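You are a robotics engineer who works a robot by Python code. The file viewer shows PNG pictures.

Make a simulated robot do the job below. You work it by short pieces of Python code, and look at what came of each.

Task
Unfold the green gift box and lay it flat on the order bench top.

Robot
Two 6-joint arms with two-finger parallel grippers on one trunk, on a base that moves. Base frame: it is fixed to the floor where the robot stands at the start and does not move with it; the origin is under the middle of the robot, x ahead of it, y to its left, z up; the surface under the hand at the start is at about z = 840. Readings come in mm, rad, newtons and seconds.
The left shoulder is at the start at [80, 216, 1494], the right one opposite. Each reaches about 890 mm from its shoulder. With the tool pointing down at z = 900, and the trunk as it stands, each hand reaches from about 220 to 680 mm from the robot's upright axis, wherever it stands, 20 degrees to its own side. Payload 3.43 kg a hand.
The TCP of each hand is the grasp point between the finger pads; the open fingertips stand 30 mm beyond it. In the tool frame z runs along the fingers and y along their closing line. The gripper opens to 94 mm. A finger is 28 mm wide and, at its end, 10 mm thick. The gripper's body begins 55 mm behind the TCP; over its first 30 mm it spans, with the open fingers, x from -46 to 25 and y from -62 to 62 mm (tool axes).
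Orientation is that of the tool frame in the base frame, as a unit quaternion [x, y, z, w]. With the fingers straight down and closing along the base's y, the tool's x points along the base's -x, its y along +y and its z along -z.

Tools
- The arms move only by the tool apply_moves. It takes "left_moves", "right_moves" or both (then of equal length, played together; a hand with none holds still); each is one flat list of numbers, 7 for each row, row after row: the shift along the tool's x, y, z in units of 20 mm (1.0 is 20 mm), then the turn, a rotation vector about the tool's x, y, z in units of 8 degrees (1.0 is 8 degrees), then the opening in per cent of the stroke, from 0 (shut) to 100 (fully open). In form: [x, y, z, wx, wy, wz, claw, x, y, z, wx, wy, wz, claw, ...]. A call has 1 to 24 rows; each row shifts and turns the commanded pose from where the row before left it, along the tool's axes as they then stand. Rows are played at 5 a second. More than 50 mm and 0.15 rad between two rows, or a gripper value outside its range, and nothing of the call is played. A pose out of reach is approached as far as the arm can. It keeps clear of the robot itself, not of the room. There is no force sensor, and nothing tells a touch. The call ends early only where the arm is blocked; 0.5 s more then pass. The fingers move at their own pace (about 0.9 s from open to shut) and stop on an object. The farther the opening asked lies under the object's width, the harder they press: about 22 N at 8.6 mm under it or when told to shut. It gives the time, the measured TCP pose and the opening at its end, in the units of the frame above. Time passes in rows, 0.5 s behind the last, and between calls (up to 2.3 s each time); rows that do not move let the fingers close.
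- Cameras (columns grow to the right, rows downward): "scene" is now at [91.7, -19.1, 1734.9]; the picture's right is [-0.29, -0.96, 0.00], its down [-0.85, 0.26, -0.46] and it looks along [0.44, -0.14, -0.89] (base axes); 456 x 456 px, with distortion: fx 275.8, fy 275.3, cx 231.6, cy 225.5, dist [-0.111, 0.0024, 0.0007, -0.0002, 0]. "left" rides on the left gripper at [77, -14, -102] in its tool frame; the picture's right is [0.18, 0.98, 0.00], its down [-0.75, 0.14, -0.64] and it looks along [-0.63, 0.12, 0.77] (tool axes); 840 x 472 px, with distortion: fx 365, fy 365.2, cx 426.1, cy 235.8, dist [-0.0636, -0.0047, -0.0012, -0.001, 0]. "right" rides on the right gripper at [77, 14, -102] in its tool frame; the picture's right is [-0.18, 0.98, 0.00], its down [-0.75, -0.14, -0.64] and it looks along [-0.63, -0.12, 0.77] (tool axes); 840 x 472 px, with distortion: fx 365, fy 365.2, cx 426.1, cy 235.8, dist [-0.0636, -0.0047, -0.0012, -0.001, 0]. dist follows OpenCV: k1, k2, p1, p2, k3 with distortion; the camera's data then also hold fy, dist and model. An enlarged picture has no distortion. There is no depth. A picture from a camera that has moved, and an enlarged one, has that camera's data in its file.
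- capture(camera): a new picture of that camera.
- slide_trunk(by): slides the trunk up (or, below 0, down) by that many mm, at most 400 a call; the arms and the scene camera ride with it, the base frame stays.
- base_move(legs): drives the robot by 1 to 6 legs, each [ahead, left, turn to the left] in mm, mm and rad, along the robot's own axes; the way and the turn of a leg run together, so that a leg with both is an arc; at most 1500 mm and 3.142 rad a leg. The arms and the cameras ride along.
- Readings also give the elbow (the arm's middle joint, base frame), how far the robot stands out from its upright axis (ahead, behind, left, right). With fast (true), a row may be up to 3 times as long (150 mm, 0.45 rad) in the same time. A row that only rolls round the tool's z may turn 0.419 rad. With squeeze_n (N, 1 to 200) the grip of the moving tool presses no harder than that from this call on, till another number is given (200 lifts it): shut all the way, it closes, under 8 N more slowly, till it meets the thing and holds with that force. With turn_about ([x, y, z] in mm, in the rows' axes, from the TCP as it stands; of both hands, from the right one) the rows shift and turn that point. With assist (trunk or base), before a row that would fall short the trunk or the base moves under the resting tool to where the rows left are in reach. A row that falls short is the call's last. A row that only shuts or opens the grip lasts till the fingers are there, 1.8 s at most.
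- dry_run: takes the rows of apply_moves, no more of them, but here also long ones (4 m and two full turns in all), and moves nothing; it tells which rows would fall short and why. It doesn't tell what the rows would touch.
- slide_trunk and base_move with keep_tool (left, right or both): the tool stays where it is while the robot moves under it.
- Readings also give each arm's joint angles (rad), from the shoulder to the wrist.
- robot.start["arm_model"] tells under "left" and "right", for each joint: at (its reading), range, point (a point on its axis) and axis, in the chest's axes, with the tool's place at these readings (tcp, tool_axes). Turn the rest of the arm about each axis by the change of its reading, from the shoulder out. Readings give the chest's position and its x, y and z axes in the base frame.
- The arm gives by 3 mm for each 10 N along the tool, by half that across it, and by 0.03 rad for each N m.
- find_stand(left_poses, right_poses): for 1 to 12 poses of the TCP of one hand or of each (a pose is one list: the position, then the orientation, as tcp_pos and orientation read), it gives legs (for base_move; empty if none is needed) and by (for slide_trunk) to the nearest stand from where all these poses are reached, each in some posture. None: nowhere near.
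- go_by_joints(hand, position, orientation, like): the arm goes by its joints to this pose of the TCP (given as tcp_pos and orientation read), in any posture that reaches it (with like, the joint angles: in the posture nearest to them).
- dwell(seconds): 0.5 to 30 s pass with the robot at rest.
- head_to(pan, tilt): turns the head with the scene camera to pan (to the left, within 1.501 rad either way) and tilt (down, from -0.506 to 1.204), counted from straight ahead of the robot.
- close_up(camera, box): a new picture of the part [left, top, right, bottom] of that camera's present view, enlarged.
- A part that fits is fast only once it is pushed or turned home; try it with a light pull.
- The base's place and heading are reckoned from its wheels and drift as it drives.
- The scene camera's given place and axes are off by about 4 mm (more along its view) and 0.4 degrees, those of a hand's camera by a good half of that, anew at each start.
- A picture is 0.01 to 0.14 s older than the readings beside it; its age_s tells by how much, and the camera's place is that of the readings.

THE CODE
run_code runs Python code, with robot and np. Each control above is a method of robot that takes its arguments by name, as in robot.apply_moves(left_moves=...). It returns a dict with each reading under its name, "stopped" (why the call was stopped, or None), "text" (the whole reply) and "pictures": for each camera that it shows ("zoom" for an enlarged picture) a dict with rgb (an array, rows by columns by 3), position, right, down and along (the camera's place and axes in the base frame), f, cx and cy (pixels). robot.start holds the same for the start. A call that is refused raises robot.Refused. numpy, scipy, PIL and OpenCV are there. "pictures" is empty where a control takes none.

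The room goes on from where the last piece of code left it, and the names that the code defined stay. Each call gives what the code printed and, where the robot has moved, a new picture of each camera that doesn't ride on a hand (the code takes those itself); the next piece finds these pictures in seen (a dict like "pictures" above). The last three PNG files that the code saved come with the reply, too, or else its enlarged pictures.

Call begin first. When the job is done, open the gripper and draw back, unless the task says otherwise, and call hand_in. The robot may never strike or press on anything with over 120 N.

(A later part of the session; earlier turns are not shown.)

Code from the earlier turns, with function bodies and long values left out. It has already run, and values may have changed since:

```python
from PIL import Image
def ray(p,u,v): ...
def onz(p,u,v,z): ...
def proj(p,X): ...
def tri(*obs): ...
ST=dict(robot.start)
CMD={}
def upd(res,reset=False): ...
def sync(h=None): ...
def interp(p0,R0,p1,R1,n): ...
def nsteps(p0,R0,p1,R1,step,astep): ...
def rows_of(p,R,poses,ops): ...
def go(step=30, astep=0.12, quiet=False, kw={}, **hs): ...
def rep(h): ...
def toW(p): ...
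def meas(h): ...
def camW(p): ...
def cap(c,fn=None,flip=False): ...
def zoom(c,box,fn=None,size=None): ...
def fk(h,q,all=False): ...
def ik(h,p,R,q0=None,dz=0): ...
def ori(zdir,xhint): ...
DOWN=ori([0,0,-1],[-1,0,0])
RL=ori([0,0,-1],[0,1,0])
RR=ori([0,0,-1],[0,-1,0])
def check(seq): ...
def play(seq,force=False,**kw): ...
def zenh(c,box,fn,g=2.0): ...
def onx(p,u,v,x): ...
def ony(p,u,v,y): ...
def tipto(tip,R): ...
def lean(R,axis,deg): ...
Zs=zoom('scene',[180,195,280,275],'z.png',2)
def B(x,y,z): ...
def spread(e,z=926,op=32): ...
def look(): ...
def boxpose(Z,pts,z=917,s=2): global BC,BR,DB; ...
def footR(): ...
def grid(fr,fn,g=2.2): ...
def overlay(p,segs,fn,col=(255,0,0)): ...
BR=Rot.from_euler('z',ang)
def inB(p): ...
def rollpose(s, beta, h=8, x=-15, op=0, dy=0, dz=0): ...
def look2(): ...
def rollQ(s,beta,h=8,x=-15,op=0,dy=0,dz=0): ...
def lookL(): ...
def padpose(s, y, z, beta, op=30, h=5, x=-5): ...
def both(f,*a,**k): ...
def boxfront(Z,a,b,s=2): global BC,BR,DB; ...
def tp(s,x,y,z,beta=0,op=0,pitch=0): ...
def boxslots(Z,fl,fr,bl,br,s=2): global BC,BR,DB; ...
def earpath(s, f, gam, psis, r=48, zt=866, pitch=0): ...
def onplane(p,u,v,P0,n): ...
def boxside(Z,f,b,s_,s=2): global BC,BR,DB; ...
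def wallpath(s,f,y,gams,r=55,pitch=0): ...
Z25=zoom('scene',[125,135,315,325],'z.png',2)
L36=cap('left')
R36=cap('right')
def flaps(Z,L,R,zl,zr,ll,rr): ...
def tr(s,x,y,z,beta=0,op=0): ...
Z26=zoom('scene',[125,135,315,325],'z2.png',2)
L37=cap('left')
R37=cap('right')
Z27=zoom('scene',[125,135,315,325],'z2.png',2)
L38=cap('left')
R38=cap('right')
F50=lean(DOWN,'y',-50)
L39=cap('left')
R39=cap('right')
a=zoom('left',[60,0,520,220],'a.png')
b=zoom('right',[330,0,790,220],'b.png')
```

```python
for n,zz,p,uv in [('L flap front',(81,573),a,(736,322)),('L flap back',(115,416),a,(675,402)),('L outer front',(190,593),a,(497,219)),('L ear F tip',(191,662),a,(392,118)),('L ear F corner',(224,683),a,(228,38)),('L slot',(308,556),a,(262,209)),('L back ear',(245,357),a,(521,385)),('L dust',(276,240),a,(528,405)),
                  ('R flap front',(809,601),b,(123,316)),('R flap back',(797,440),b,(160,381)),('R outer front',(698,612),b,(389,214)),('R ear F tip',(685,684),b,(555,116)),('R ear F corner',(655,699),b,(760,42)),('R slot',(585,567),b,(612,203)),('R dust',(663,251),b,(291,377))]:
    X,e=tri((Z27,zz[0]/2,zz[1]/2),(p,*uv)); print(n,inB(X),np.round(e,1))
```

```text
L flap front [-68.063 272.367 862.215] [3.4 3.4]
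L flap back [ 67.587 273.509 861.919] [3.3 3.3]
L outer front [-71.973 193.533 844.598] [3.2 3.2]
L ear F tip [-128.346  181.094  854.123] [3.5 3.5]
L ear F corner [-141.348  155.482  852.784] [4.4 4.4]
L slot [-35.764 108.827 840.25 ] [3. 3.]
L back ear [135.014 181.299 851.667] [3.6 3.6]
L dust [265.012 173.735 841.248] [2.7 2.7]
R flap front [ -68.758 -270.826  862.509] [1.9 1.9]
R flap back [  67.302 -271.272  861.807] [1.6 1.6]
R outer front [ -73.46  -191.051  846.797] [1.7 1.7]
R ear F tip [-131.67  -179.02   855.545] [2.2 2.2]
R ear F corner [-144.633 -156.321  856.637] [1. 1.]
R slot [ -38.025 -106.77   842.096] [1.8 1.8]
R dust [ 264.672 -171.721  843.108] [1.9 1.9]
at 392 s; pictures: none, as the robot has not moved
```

```python
def flapgrip(s,th,ep,depth=22,op=0):
    t,e=np.radians(th),np.radians(ep)
    P=np.array([113.3,841.3])+77.7*np.array([np.cos(t),np.sin(t)])+7*np.array([np.cos((t+e)/2),np.sin((t+e)/2)])+(74.5-depth)*np.array([np.cos(e),np.sin(e)])
    return tp(s,0,s*P[0],P[1],90-ep,op)
qs={'left':[0.3,0.2,0,1.4,1,-1.5,-0.5],'right':[0.3,0.2,0,1.4,1,-1.5,-0.5]}
for dz in (-200,):
  for s,h in ((1,'left'),(-1,'right')):
    for ps in [tp(s,0,s*300,870,62),flapgrip(s,3,28),flapgrip(s,26,26),flapgrip(s,26,12),tp(s,0,s*310,900,78),tp(s,0,-s*40,840),tp(s,0,-s*40,900),tp(s,0,s*300,900,30)]:
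        q,e=ik(h,ps[0],ps[1],qs[h],dz=dz); print(h,ps[0],q,round(e,1))
```

```text
left [545.732 379.142 884.084] [ 0.616  0.871  0.     0.436  0.877 -2.007 -0.581] 12.3
left [543.87  323.166 885.969] [ 0.538  0.584  0.     0.982  1.024 -2.007 -0.293] 19.8
left [543.64  316.266 914.596] [ 0.534  0.537  0.     1.125  1.118 -2.007 -0.171] 30.1
left [543.869 323.136 894.793] [ 0.563  0.989  0.     0.035  1.045 -1.983 -0.715] 10.6
left [546.159 391.991 906.237] [ 0.665  1.033  0.     0.05   0.995 -2.007 -0.712] 11.4
left [533.548  12.856 870.   ] [-0.429  0.454  0.     1.521 -0.    -1.975  0.387] 0.0
left [533.548  12.856 930.   ] [-0.429  0.467  0.     1.644 -0.    -2.007  0.387] 27.9
left [545.35  367.66  925.981] [ 0.494  0.522  0.     1.425  0.583 -2.007 -0.258] 42.6
right [ 524.024 -273.474  884.084] [ 0.51   0.392  0.     1.307  1.093 -2.007 -0.106] 9.0
right [ 525.886 -217.499  885.969] [ 0.406  0.34   0.     1.403  1.111 -1.971 -0.014] 0.0
right [ 526.115 -210.599  914.596] [ 0.398  0.342  0.     1.47   1.176 -1.992  0.073] 0.0
right [ 525.887 -217.469  894.793] [ 0.443  0.365  0.     1.225  1.352 -1.967 -0.068] 0.0
right [ 523.596 -286.323  906.237] [ 0.566  0.423  0.     1.163  1.346 -2.007 -0.1  ] 18.1
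right [536.207  92.812 870.   ] [-0.587  0.598  0.     1.278  0.    -1.876  0.629] 0.0
right [536.207  92.812 930.   ] [-0.587  0.642  0.     1.384  0.    -2.007  0.629] 5.9
right [ 524.406 -261.992  925.981] [ 0.345  0.317  0.     1.759  0.633 -2.007  0.032] 35.7
at 392 s; pictures: none, as the robot has not moved
```

```python
def need(s):
    h,o=('left','right') if s>0 else ('right','left')
    return [(h,tp(s,0,s*288,865,62)),(h,flapgrip(s,3,28)),(h,flapgrip(s,26,26)),(h,flapgrip(s,26,12)),(h,tp(s,0,s*285,900,76)),(o,tp(-s,0,s*20,840)),(o,tp(-s,0,s*20,900,0,0,15))]
for s in (1,-1):
  for dy in ((0,80,160) if s>0 else (0,-60)):
    for dz in (-80,-120,-160):
        r_=[]
        for h,ps in need(s):
            q,e=ik(h,ps[0]-[0,dy,0],ps[1],[0.3,0.3,0,1.3,0.8,-1.6,-0.2],dz=dz); r_.append((round(e,1),round(q[3],2),round(q[5],2)))
        print(s,dy,dz,'max err',max(x[0] for x in r_),'min elbow',min(x[1] for x in r_),'wrist',min(x[2] for x in r_))
```

```text
1 0 -80 max err 43.3 min elbow 0.22 wrist -1.83
1 0 -120 max err 26.6 min elbow 0.22 wrist -1.97
1 0 -160 max err 13.6 min elbow 0.22 wrist -2.01
1 80 -80 max err 19.0 min elbow 0.22 wrist -1.84
1 80 -120 max err 1.4 min elbow 0.22 wrist -1.92
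1 80 -160 max err 5.8 min elbow 0.71 wrist -2.01
1 160 -80 max err 1.9 min elbow 0.22 wrist -1.75
1 160 -120 max err 0.0 min elbow 0.76 wrist -1.88
1 160 -160 max err 0.0 min elbow 0.99 wrist -1.94
-1 0 -80 max err 0.0 min elbow 0.49 wrist -1.86
-1 0 -120 max err 0.0 min elbow 0.84 wrist -1.96
-1 0 -160 max err 0.6 min elbow 1.05 wrist -2.01
-1 -60 -80 max err 0.0 min elbow 0.73 wrist -1.82
-1 -60 -120 max err 0.0 min elbow 0.99 wrist -1.88
-1 -60 -160 max err 0.0 min elbow 1.18 wrist -1.92
at 392 s; pictures: none, as the robot has not moved
```

```python
F25=lean(DOWN,'y',-25)
go(left=([490,310,945],F25,0),right=([490,-260,945],F25,22),step=20)
res=upd(robot.slide_trunk(by=-120,keep_tool='both')); sync(); rep('left'); rep('right'); print(ST['chest position'])
go(left=[tp(1,-10,-20,900,0,0,15),tp(1,0,-20,855)],right=[tp(-1,0,-310,895,40,22)],step=25)
go(left=tp(1,0,-20,837),step=4)
def lowpad(s,y,z,ep,op):
    R=BR*lean(DOWN,'x',-s*(90-ep)); return (B(0,s*y,z)-R.apply([0,s*op*.47,30]),R,op)
go(right=lowpad(-1,284,853,28,22),step=10,astep=0.08)
R40=cap('right','r.png')
b=zoom('right',[300,60,560,220],'b.png')
```

```text
left [489.935 308.477 946.1  ] err [-0.065 -1.523  1.1  ] rot err [-0.    -0.001 -0.003] w 0.0 q [0.271, -0.052, 0.0, 1.745, 0.124, -1.271, -0.295]
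right [ 492.195 -261.339  944.8  ] err [ 2.195 -1.339 -0.2  ] rot err [ 0.006 -0.004 -0.002] w 20.9 q [0.152, -0.087, 0.0, 1.778, 0.068, -1.257, -0.145]
left [489.714 308.509 946.4  ] err [0. 0. 0.] rot err [0. 0. 0.] w 0.0 q [0.271, 0.012, 0.0, 2.059, 0.119, -1.648, -0.25]
right [ 492.163 -261.244  945.2  ] err [0. 0. 0.] rot err [0. 0. 0.] w 20.9 q [0.152, -0.021, 0.0, 2.094, 0.065, -1.639, -0.12]
[1.7, -0.1, 1373.2]
left [533.504  33.314 884.5  ] err [-0.709  0.469 -0.5  ] rot err [-0.005  0.005  0.004] w 0.0 q [-0.389, 0.398, 0.0, 1.401, 0.005, -1.803, 0.353]
right [ 522.277 -274.23   918.6  ] err [-1.654  2.037  0.619] rot err [-0.006  0.004 -0.   ] w 20.9 q [0.422, 0.347, 0.0, 1.436, 0.702, -1.979, -0.154]
left [534.103  32.459 873.1  ] err [-0.11  -0.386  6.1  ] rot err [-0.002 -0.002  0.004] w 0.0 q [-0.389, 0.396, 0.0, 1.365, 0.003, -1.761, 0.351]
right [ 522.505 -252.348  877.9  ] err [-2.212  0.284  1.686] rot err [-0.005 -0.    -0.003] w 20.9 q [0.475, 0.405, 0.0, 1.025, 0.995, -1.873, -0.339]
at 403 s; pictures: scene, r.png, b.png
```

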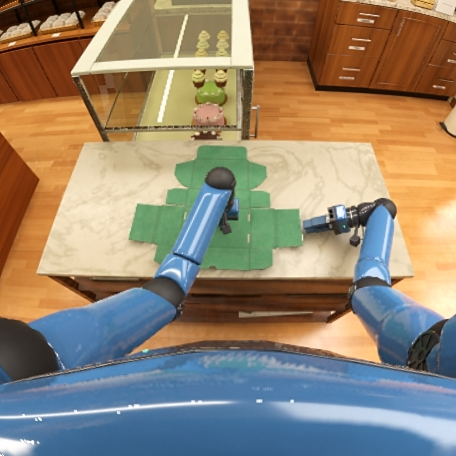

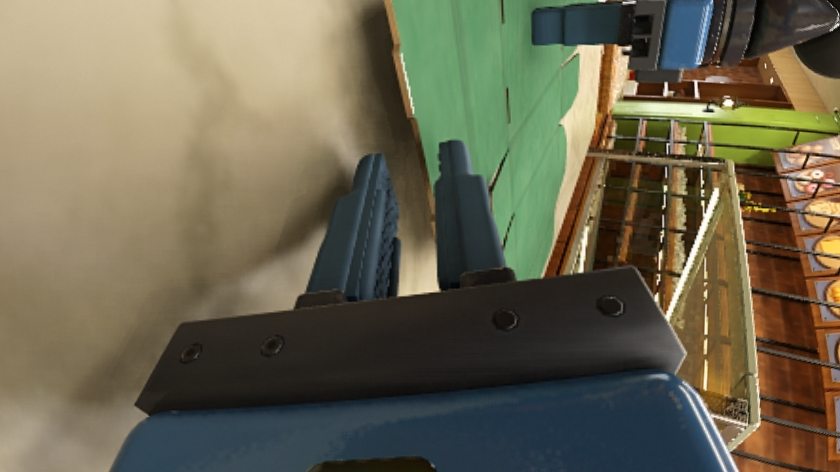

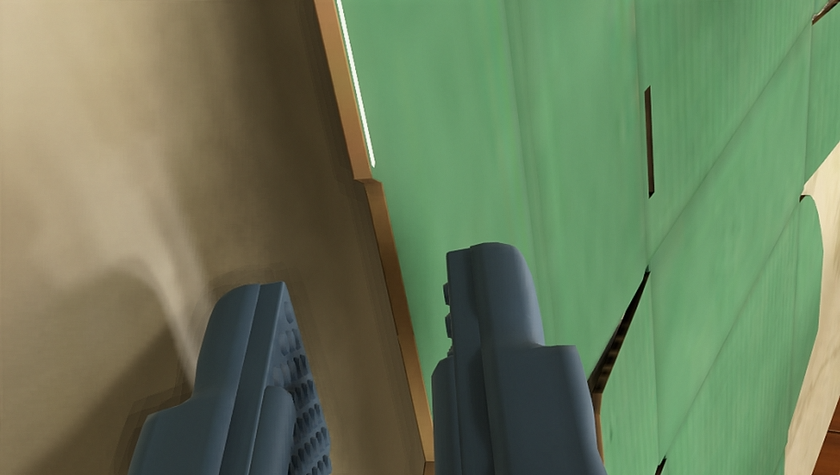

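```python
go(right=[lowpad(-1,280,851,28,22),lowpad(-1,257,851.5,28,22)],step=5)
fr=[cap('right')['rgb']]
go(right=flapgrip(-1,3,28,op=22),step=4)
go(right=(None,None,0))
fr+=[cap('right')['rgb']]
go(right=[flapgrip(-1,10,28),flapgrip(-1,18,27),flapgrip(-1,26,26)],step=5)
fr+=[cap('right')['rgb']]
go(right=[flapgrip(-1,26,19),flapgrip(-1,26,12.5)],step=4,astep=0.04)
upd(robot.dwell(seconds=1))
R41=cap('right'); fr+=[R41['rgb']]
grid(fr,'a.png',1.0)
Z28=zoom('scene',[225,170,345,290],'z.png',2)
```

```text
right [ 524.323 -225.092  876.8  ] err [-1.291  0.554  2.086] rot err [-0.005 -0.001 -0.001] w 20.9 q [0.422, 0.368, 0.0, 1.077, 1.011, -1.836, -0.297]
right [ 525.855 -217.316  886.3  ] err [-0.031  0.183  0.331] rot err [-0.005 -0.001 -0.001] w 20.9 q [0.405, 0.353, 0.0, 1.138, 1.026, -1.845, -0.248]
right [ 523.455 -215.477  885.2  ] err [-2.431  2.022 -0.769] rot err [ 0.005  0.001 -0.006] w 1.8 q [0.405, 0.353, 0.0, 1.127, 1.035, -1.845, -0.255]
right [ 523.465 -209.785  914.5  ] err [-2.65   0.814 -0.096] rot err [-0.006  0.001 -0.003] w 1.8 q [0.396, 0.335, 0.0, 1.234, 1.082, -1.883, -0.164]
right [ 524.496 -216.712  896.1  ] err [-1.396  0.594  0.574] rot err [-0.009  0.001 -0.   ] w 1.8 q [0.442, 0.424, 0.0, 0.887, 1.234, -1.883, -0.358]
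at 411 s; pictures: scene, a.png, z.png
```

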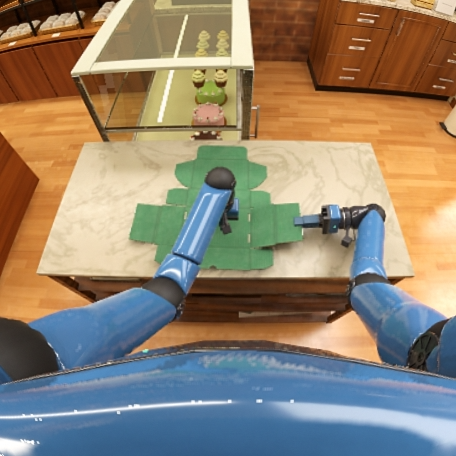

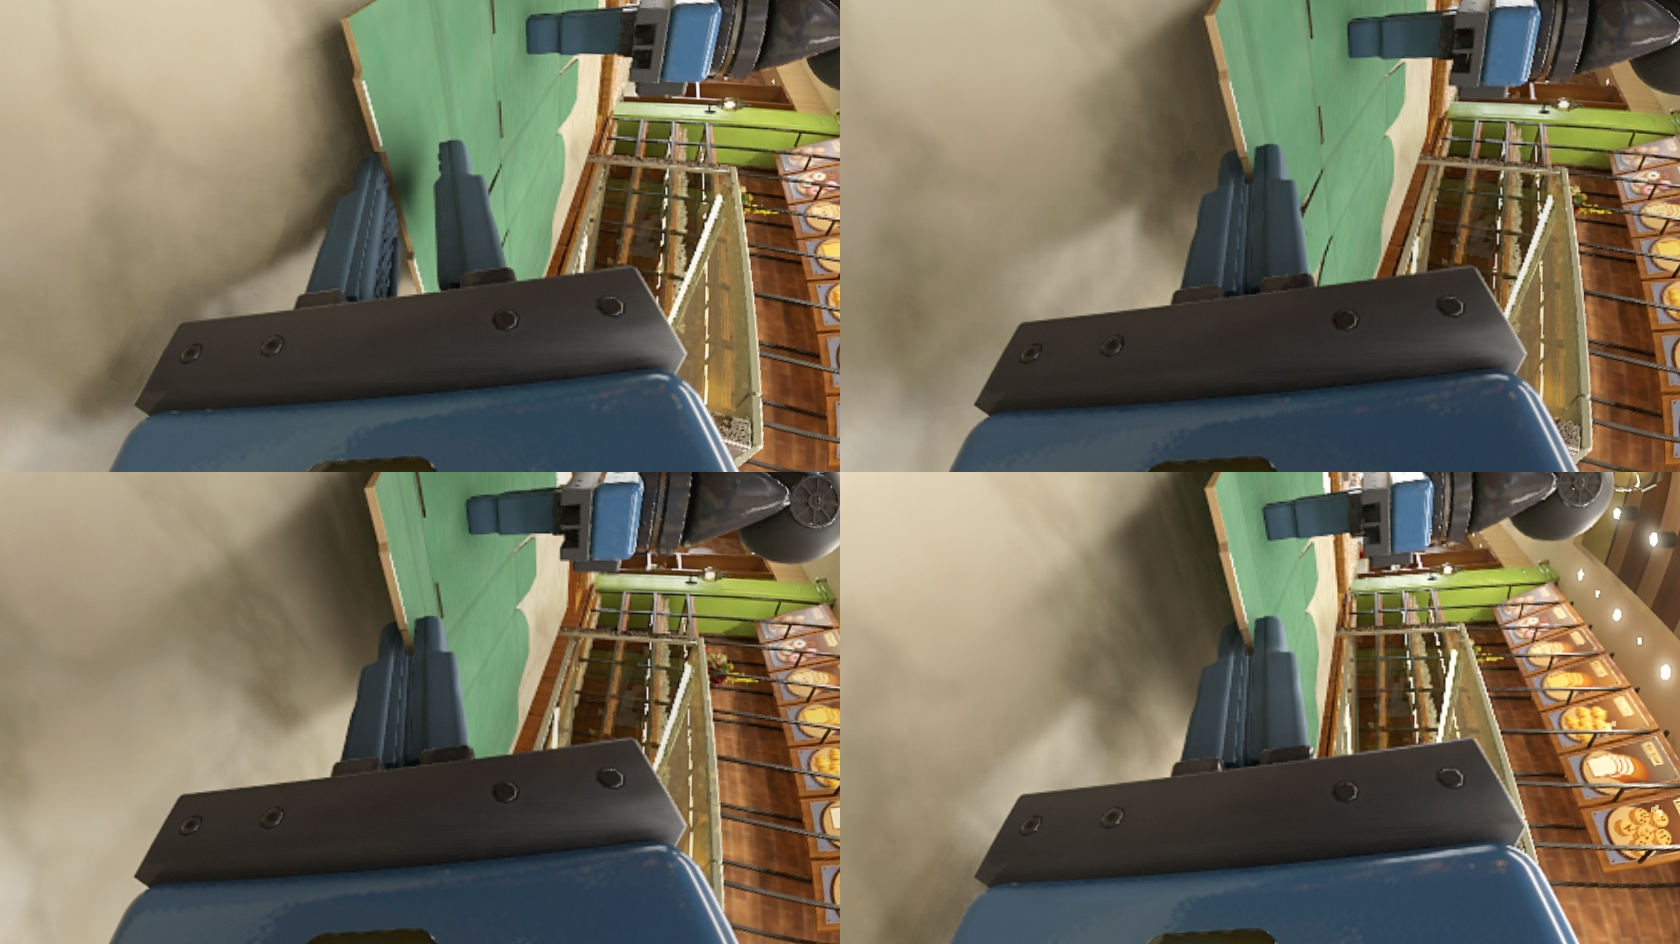

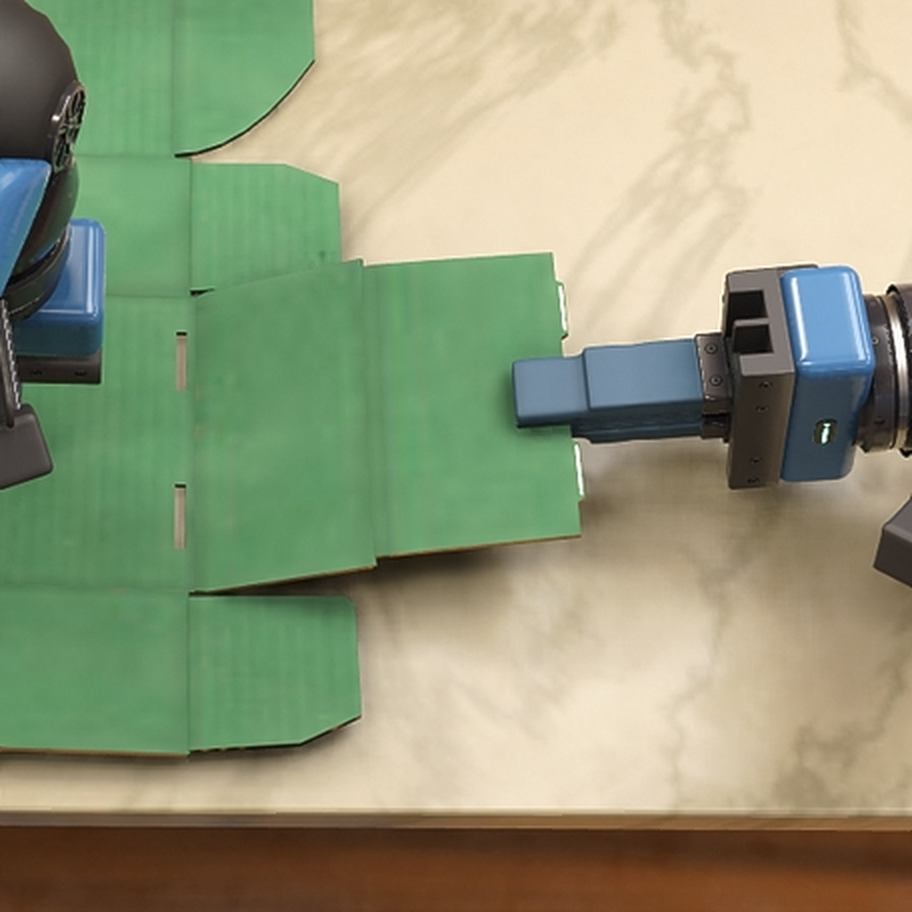

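```python
go(right=(None,None,22))
p_,R_=CMD['right']
go(right=[(p_-R_.apply([0,0,35]),R_,22)],step=8)
Z29=zoom('scene',[225,170,345,290],'z.png',2)
go(right=[tp(-1,0,-280,915,50,0),tp(-1,-10,-215,915,10,0,15),tp(-1,0,-172,890,0,0)],step=20)
go(right=[tp(-1,0,-176,850,0,0),tp(-1,0,-176,838,0,0)],step=6)
upd(robot.dwell(seconds=3))
go(right=[tp(-1,0,-176,870,0,0),([440,-215,930],lean(DOWN,'y',-40),100)],step=15)
Z30=zoom('scene',[225,170,345,290],'z2.png',2)
b=zoom('right',[330,0,790,220],'b.png')
```

```text
right [ 524.116 -217.154  895.8  ] err [-1.776  0.152  0.274] rot err [ 0.001 -0.    -0.003] w 21.0 q [0.442, 0.428, 0.0, 0.876, 1.239, -1.885, -0.365]
right [ 524.216 -250.517  903.7  ] err [-0.54   0.941  0.599] rot err [ 0.001 -0.    -0.003] w 21.0 q [0.506, 0.476, 0.0, 0.822, 1.213, -1.939, -0.391]
right [ 526.471 -118.084  920.4  ] err [-2.688  0.987  0.4  ] rot err [-0.005  0.003 -0.001] w 0.0 q [-0.208, 0.321, 0.0, 1.634, -0.005, -1.958, 0.25]
right [ 527.192 -122.165  873.1  ] err [-1.835  0.904  5.1  ] rot err [-0.004  0.001 -0.003] w 0.0 q [-0.197, 0.291, 0.0, 1.52, -0.003, -1.813, 0.239]
right [ 437.917 -214.221  931.1  ] err [-2.083  0.779  1.1  ] rot err [-0.007  0.    -0.001] w 93.6 q [-0.002, -0.34, 0.0, 2.244, -0.014, -1.206, 0.01]
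at 426 s; pictures: scene, z.png, z2.png, b.png
```

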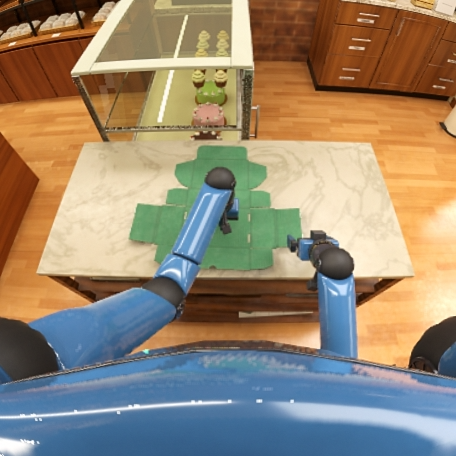

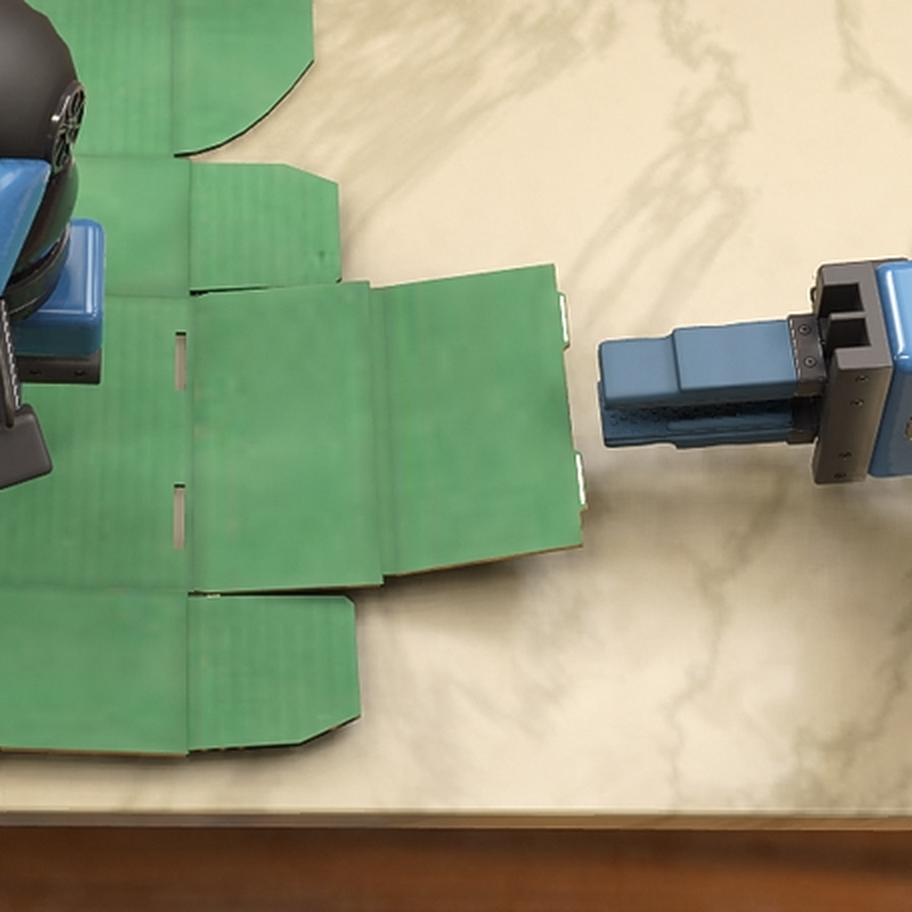

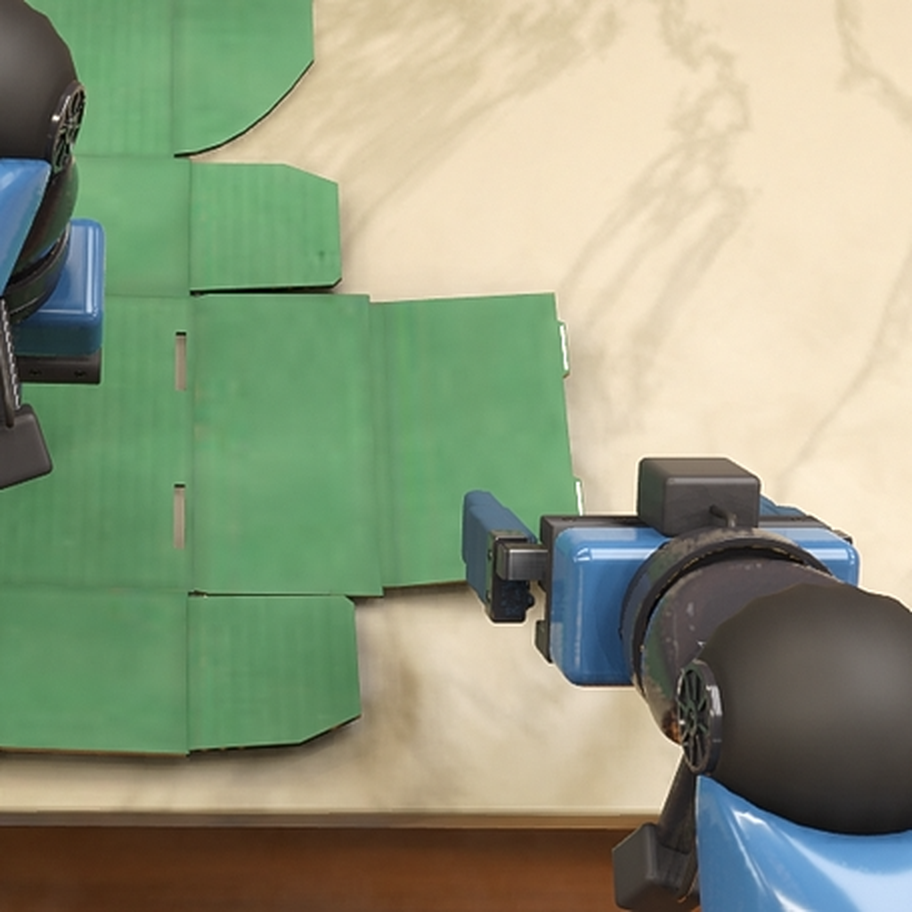

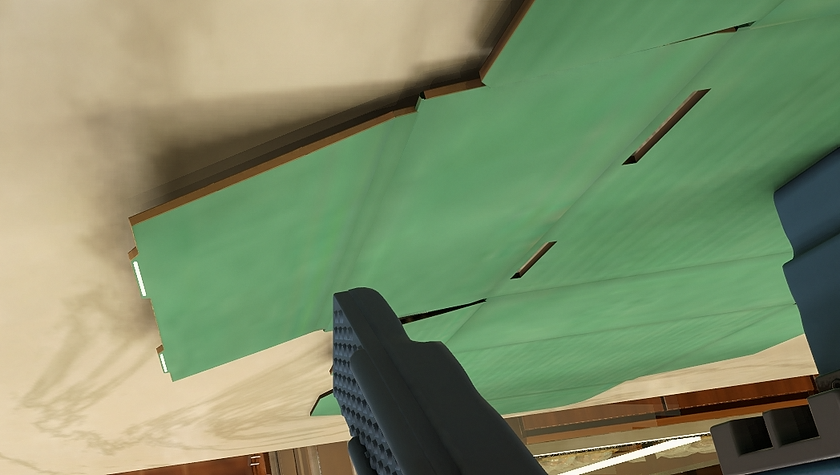

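```python
for n,zz,p,uv in [('R flap back',(554,293),b,(173,381)),('R outer front',(383,597),b,(425,98)),('R slot',(180,517),b,(667,126))]:
    X,e=tri((Z30,zz[0]/2,zz[1]/2),(p,*uv)); print(n,inB(X),np.round(e,1))
for Z,pts in ((Z28,[(361,260),(552,253)]),(Z29,[(369,282),(553,264)]),(Z30,[(369,295),(554,293)])):
    print([inB(onplane(Z,u/2,v/2,B(x,0,0),BR.apply([1,0,0]))) for (u,v),x in zip(pts,(74.5,69))])
print(inB(onplane(Z30,192/2,297/2,B(74.5,0,0),BR.apply([1,0,0]))))
```

```text
R flap back [  65.612 -270.151  867.902] [1.9 1.9]
R outer front [ -74.539 -191.77   849.776] [2.3 2.3]
R slot [ -37.935 -107.398  844.449] [2.1 2.1]
[array([  74.5  , -182.842,  874.763]), array([  69.   , -262.147,  892.88 ])]
[array([  74.5  , -188.939,  857.718]), array([  69.   , -264.631,  884.589])]
[array([  74.5  , -190.267,  847.285]), array([  69.   , -269.78 ,  862.152])]
[  74.5   -110.832  840.736]
at 426 s; pictures: none, as the robot has not moved
```

```python
def bendflap(s,th=36,ep=10.5,zi=851):
    h='left' if s>0 else 'right'
    go(**{h:[tp(s,0,s*310,895,40,22)]},step=25,quiet=True)
    go(**{h:lowpad(s,284,zi+2,28,22)},step=10,astep=0.08)
    go(**{h:[lowpad(s,280,zi,28,22),lowpad(s,257,zi+.5,28,22)]},step=5,quiet=True)
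    fr=[cap(h)['rgb']]
    go(**{h:flapgrip(s,3,28,op=22)},step=4,quiet=True)
    go(**{h:(None,None,0)})
    fr+=[cap(h)['rgb']]
    assert 0.8<ST[h+'_width']<4
    go(**{h:[flapgrip(s,10,28),flapgrip(s,19,28),flapgrip(s,28,28),flapgrip(s,th,26)]},step=5,quiet=True)
    go(**{h:[flapgrip(s,th,(26+ep)/2),flapgrip(s,th,ep)]},step=4,astep=0.04)
    upd(robot.dwell(seconds=1))
    Za=zoom('scene',[225,170,345,290] if s<0 else [120,170,240,290])
    go(**{h:flapgrip(s,th-7,ep+12)},step=4,astep=0.05,quiet=True)
    go(**{h:(None,None,25)},quiet=True)
    p_,R_=CMD[h]
    go(**{h:[(p_-R_.apply([0,0,35]),R_,25)]},step=8)
    Zb=zoom('scene',[225,170,345,290] if s<0 else [120,170,240,290])
    grid(fr,'a.png',1.0)
    Image.fromarray(np.hstack([Za['rgb'],Zb['rgb']])).resize((1824,912),Image.LANCZOS).save('z.png')
    return Za,Zb
Za,Zb=bendflap(-1)
```

```text
right [ 524.179 -253.584  876.5  ] err [-0.538 -0.953  0.286] rot err [-0.002  0.002 -0.002] w 20.8 q [0.471, 0.412, 0.0, 1.014, 0.997, -1.871, -0.339]
right [ 524.561 -215.953  886.1  ] err [-1.325  1.545  0.131] rot err [-0.001  0.003  0.001] w 2.2 q [0.403, 0.356, 0.0, 1.126, 1.028, -1.845, -0.253]
right [ 524.761 -210.198  904.4  ] err [-1.35   0.533 -0.369] rot err [-0.004 -0.002 -0.001] w 2.2 q [0.431, 0.415, 0.0, 0.909, 1.276, -1.892, -0.332]
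right [ 522.586 -242.418  927.8  ] err [-2.448  0.703  0.824] rot err [-0.002  0.001  0.001] w 23.0 q [0.469, 0.382, 0.0, 1.161, 1.129, -1.953, -0.201]
at 442 s; pictures: scene, a.png, z.png
```

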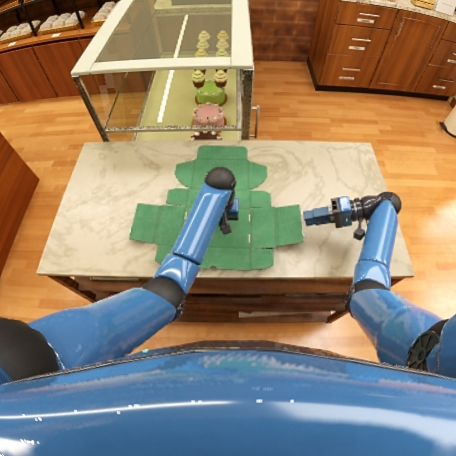

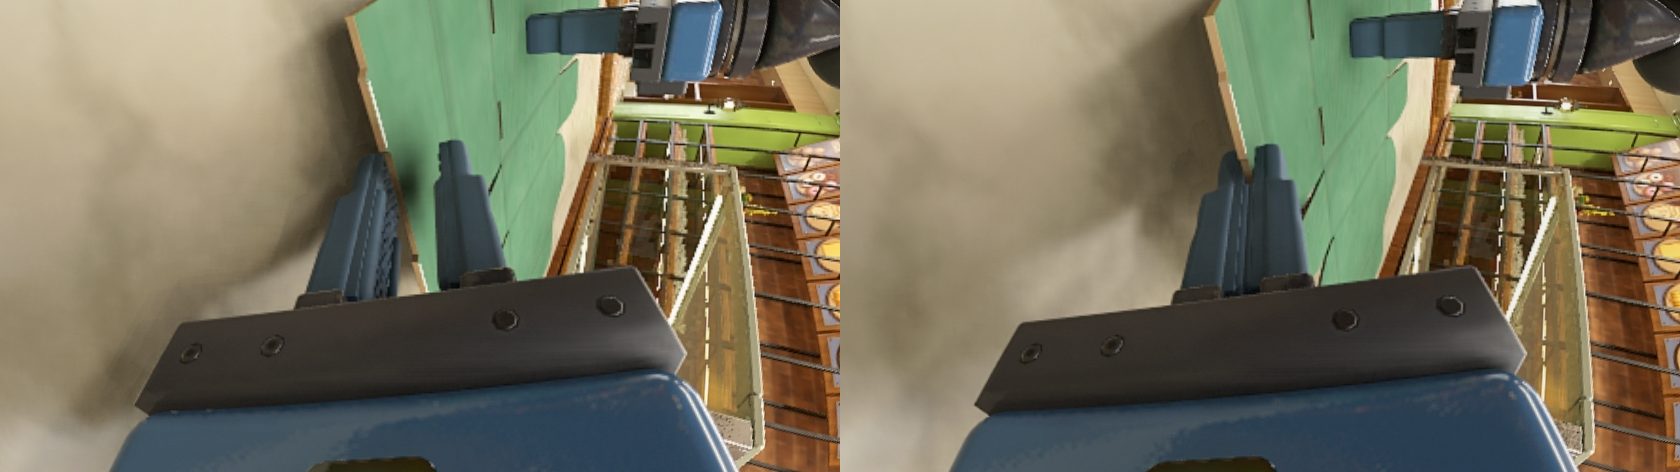

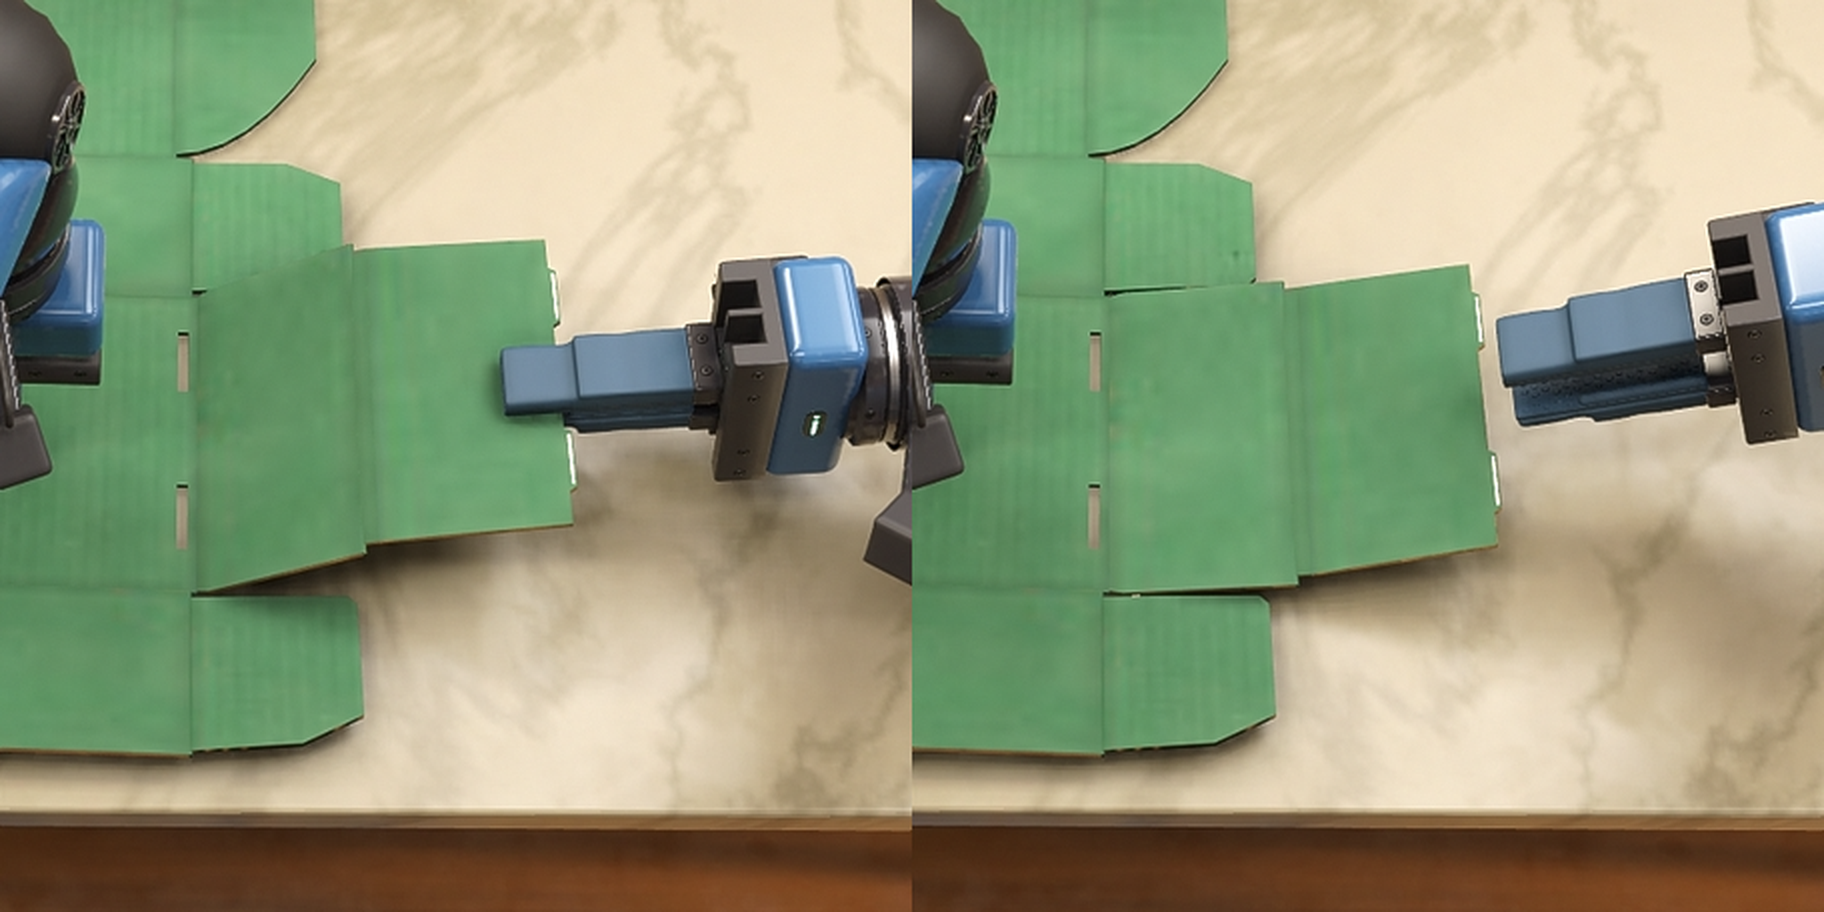

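```python
go(right=[tp(-1,0,-290,925,50,0),([490,-260,945],F25,0)],left=[tp(1,0,-20,865),tp(1,-10,-20,900,0,0,15),([490,310,945],F25,0)],step=25)
res=upd(robot.slide_trunk(by=120,keep_tool='both')); sync(); rep('left'); rep('right')
def iron(**hs):
    # hs: hand=(x,y,R)
    up={h:[(tipto(B(x,y,900),R),R,0),(tipto(B(x,y,853),R),R,0)] for h,(x,y,R) in hs.items()}
    go(step=22,astep=0.14,quiet=True,**up)
    go(step=4,**{h:(tipto(B(x,y,831),R),R,0) for h,(x,y,R) in hs.items()})
def unpress(*hh,dz=50):
    go(step=8,quiet=True,**{h:(CMD[h][0]+[0,0,dz],None,0) for h in hh})
iron(left=(0,116,BR*RL),right=(0,-116,BR*RR)); upd(robot.dwell(seconds=20)); unpress('left','right',dz=70)
iron(left=(0,196,BR*RL),right=(0,-196,BR*RR)); upd(robot.dwell(seconds=10)); unpress('left','right',dz=70)
F42=lean(DOWN,'y',-42)
def survey():
    global Zs,sa,sb
    go(left=[([450,310,950],F25,100),([425,308,920],F42,100)],right=[([450,-210,950],F25,100),([425,-205,920],F42,100)],step=25,astep=0.14,quiet=True)
    Zs=zoom('scene',[125,135,315,325],'z.png',2)
    sa=zoom('left',[60,0,520,220],'a.png'); sb=zoom('right',[330,0,790,220],'b.png')
survey()
```

```text
right [ 489.004 -259.657  946.   ] err [-0.996  0.343  1.   ] rot err [0.002 0.004 0.004] w 0.2 q [0.148, -0.024, 0.0, 2.1, 0.061, -1.648, -0.124]
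left [489.687 311.45  943.3  ] err [-0.313  1.45  -1.7  ] rot err [-0.002  0.003  0.003] w 0.0 q [0.274, 0.016, 0.0, 2.049, 0.119, -1.648, -0.246]
left [490.066 311.259 943.   ] err [0. 0. 0.] rot err [0. 0. 0.] w 0.0 q [0.274, -0.045, 0.0, 1.73, 0.122, -1.269, -0.291]
right [ 489.066 -259.847  945.8  ] err [0. 0. 0.] rot err [0. 0. 0.] w 0.2 q [0.148, -0.089, 0.0, 1.782, 0.065, -1.265, -0.148]
left [539.368 167.89  872.1  ] err [ 0.634 -0.88  11.1  ] rot err [ 0.004 -0.011 -0.005] w 0.0 q [-0.112, 0.356, 0.0, 1.038, -0.003, -1.391, -1.504]
right [531.627 -63.386 873.5  ] err [ 0.605 -0.284 12.5  ] rot err [-0.001 -0.012 -0.005] w 0.2 q [-0.316, 0.394, 0.0, 0.979, -0.005, -1.37, -1.206]
left [541.502 248.556 873.1  ] err [ 0.108 -0.169 12.1  ] rot err [ 0.007 -0.008 -0.005] w 0.0 q [0.059, 0.36, 0.0, 1.031, -0.005, -1.389, -1.674]
right [ 527.408 -143.163  873.5  ] err [-0.954 -0.105 12.5  ] rot err [-0.007 -0.01  -0.004] w 0.2 q [-0.152, 0.316, 0.0, 1.1, -0.007, -1.41, -1.37]
at 497 s; pictures: scene, z.png, a.png, b.png
```

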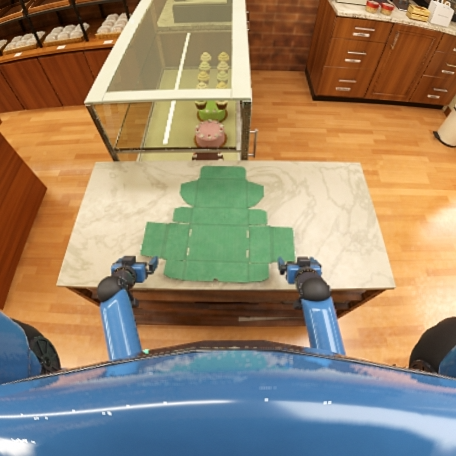

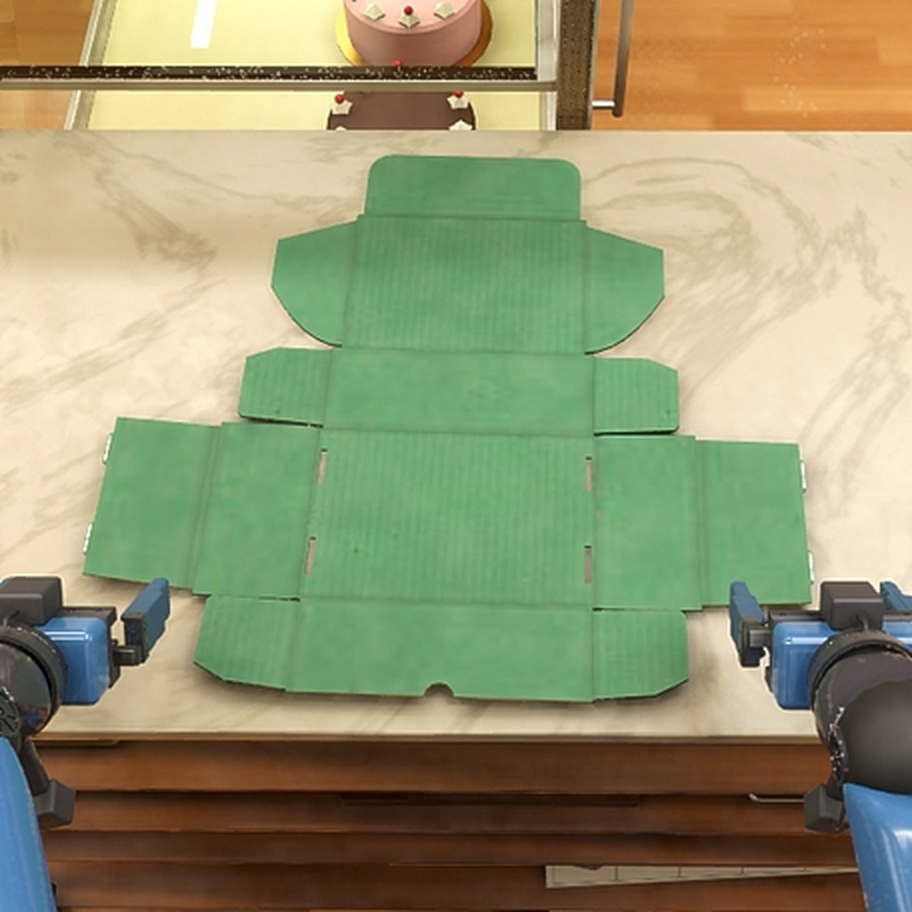

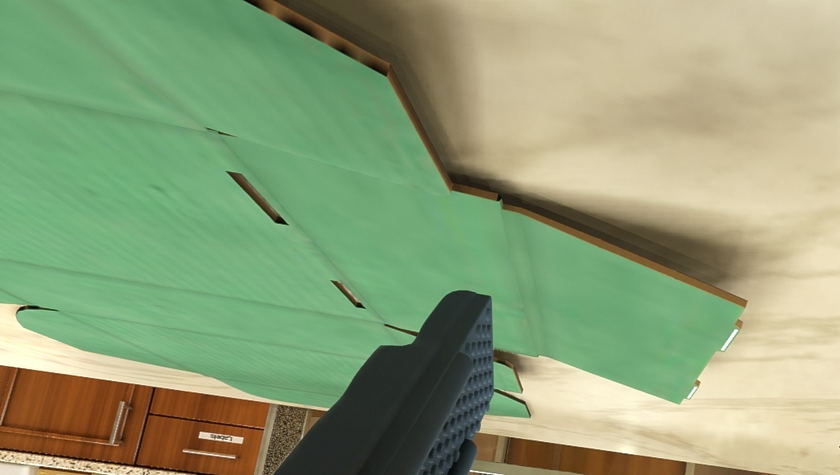

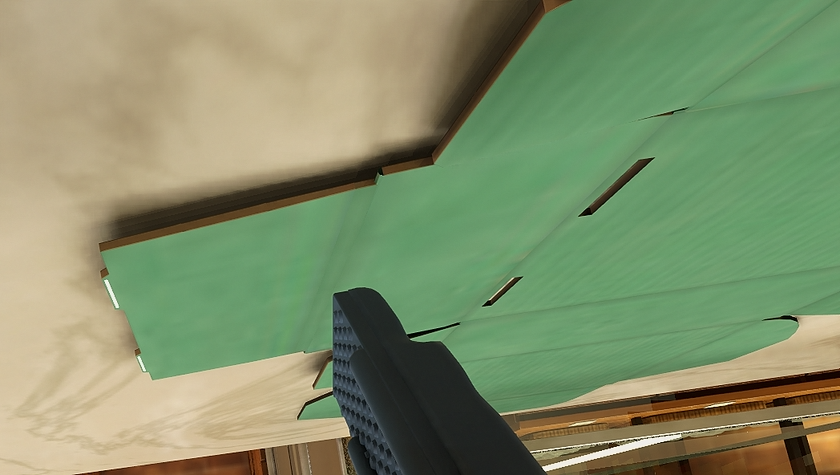

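```python
boxslots(Zs,(311,556),(589,564),(323,467),(589,474))
for n,zz,p,uv in [('L flap front',(84,574),sa,(744,307)),('L flap back',(118,417),sa,(680,404)),('L outer front',(194,593),sa,(498,201)),('L ear F tip',(194,662),sa,(386,75)),('L slot',(311,556),sa,(257,198)),('L back ear',(247,357),sa,(521,393)),
                  ('R flap back',(799,444),sb,(153,379)),('R outer back',(696,436),sb,(305,352)),('R outer front',(702,610),sb,(383,175)),('R ear F tip',(689,680),sb,(547,13)),('R slot',(589,564),sb,(617,187)),('R dust',(664,250),sb,(298,419))]:
    X,e=tri((Zs,zz[0]/2,zz[1]/2),(p,*uv)); print(n,inB(X),np.round(e,1))
print(inB(onplane(sb,102,252,B(-68.5,0,0),BR.apply([1,0,0]))),inB(onplane(sb,383,175,B(-73.5,0,0),BR.apply([1,0,0]))))
```

```text
[536.038  50.587   0.   ] -1.331468383832839 [array([-38.614, 106.418, 842.   ]), array([ -38.778, -105.89 ,  842.   ]), array([ 38.614, 105.277, 842.   ]), array([  38.778, -105.805,  842.   ])]
L flap front [-67.571 272.367 863.581] [3.4 3.4]
L flap back [ 68.312 272.743 862.372] [3.8 3.8]
L outer front [-70.745 193.636 845.144] [3.7 3.7]
L ear F tip [-127.652  181.886  855.28 ] [3.5 3.5]
L slot [-35.876 108.932 841.508] [3.2 3.2]
L back ear [134.449 179.882 854.01 ] [3.6 3.6]
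R flap back [  64.897 -272.537  853.212] [1.1 1.1]
R outer back [  73.194 -192.183  847.818] [1.2 1.2]
R outer front [ -75.565 -190.308  848.469] [1.1 1.1]
R ear F tip [-132.229 -177.659  857.772] [1.8 1.8]
R slot [ -38.728 -106.504  843.728] [1. 1.]
R dust [ 262.15  -172.826  844.312] [1.8 1.8]
[ -68.5   -271.976  853.733] [ -73.5   -190.66   847.869]
at 497 s; pictures: none, as the robot has not moved
```

```python
go(left=([490,280,950],F25,0),right=([490,-220,950],F25,0),step=25,astep=0.14,quiet=True)
res=upd(robot.base_move(legs=[[0,160,0]])); print(res['stopped'],ST['robot x, y, heading']); sync()
res=upd(robot.slide_trunk(by=-120,keep_tool='both')); sync(); rep('left'); rep('right')
S=cap('scene'); u=proj(S,[B(0,0,842)])[0]; print(u)
Z31=zoom('scene',[u[0]-100,u[1]-105,u[0]+100,u[1]+95],'z.png',2)
print(proj(Z31,[B(-38.8,105.8,842),B(-38.8,-105.8,842),B(38.8,105.8,842),B(38.8,-105.8,842)])*2)
```

```text
None [48.9, 155.2, -0.311]
left [489.785 439.585 951.7  ] err [0. 0. 0.] rot err [0. 0. 0.] w 0.0 q [0.178, -0.002, 0.0, 2.089, 0.073, -1.653, -0.164]
right [487.932 -59.009 950.3  ] err [0. 0. 0.] rot err [0. 0. 0.] w 0.0 q [0.021, -0.031, 0.0, 2.117, 0.0, -1.646, -0.009]
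[266.778 226.694]
[[305.254 525.305]
 [595.761 533.293]
 [307.981 434.982]
 [586.246 442.315]]
at 503 s; pictures: scene, z.png
```

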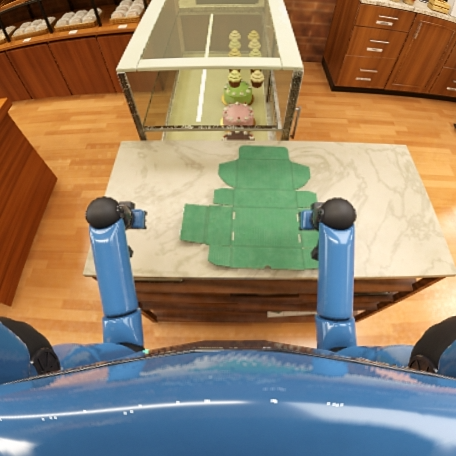

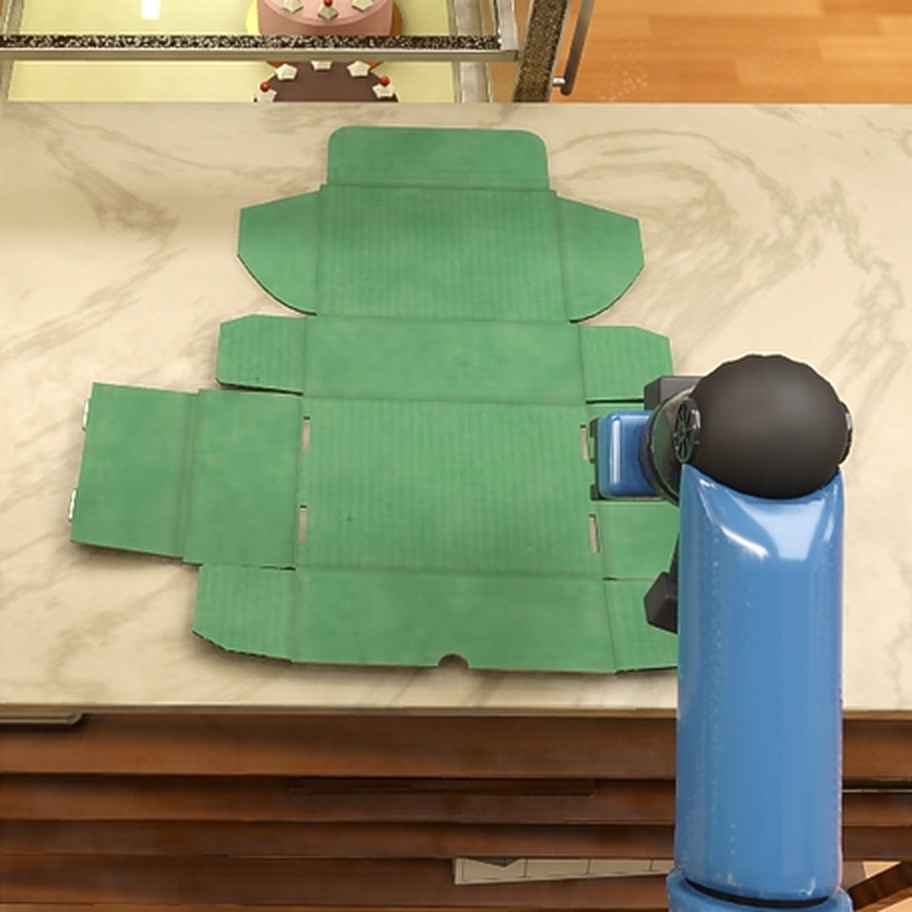

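```python
boxslots(Z31,(302.5,524),(593,533),(306,434),(584,442))
go(right=[tp(-1,-10,20,900,0,0,15),tp(-1,0,20,855)],step=25,quiet=True)
go(right=tp(-1,0,20,837),step=4)
Za,Zb=bendflap(1,th=38,ep=10.5)
```

```text
[536.601  52.357   0.   ] -1.5270340115426908 [array([-38.704, 105.889, 842.   ]), array([ -38.818, -105.747,  842.   ]), array([ 38.704, 105.645, 842.   ]), array([  38.818, -105.787,  842.   ])]
right [535.249  72.871 873.   ] err [-1.885  0.52   6.   ] rot err [ 0.002  0.    -0.001] w 0.0 q [-0.26, 0.34, 0.0, 1.443, 0.002, -1.784, 0.298]
left [542.294 357.748 876.2  ] err [-2.452 -0.135 -0.014] rot err [-0.001 -0.001 -0.002] w 21.1 q [0.321, 0.463, 0.0, 0.915, 1.011, -1.787, -0.344]
left [543.053 322.077 885.   ] err [-0.756 -0.667 -0.969] rot err [ 0.002 -0.002 -0.001] w 2.7 q [0.255, 0.412, 0.0, 1.033, 1.037, -1.765, -0.255]
left [542.504 315.468 907.1  ] err [-1.08   1.175  0.054] rot err [-0.003 -0.003 -0.002] w 1.8 q [0.278, 0.482, 0.0, 0.791, 1.297, -1.812, -0.363]
left [543.257 348.165 927.7  ] err [-1.198  1.204 -1.734] rot err [ 0.003  0.    -0.001] w 23.0 q [0.316, 0.428, 0.0, 1.084, 1.136, -1.871, -0.197]
at 523 s; pictures: scene, a.png, z.png
```

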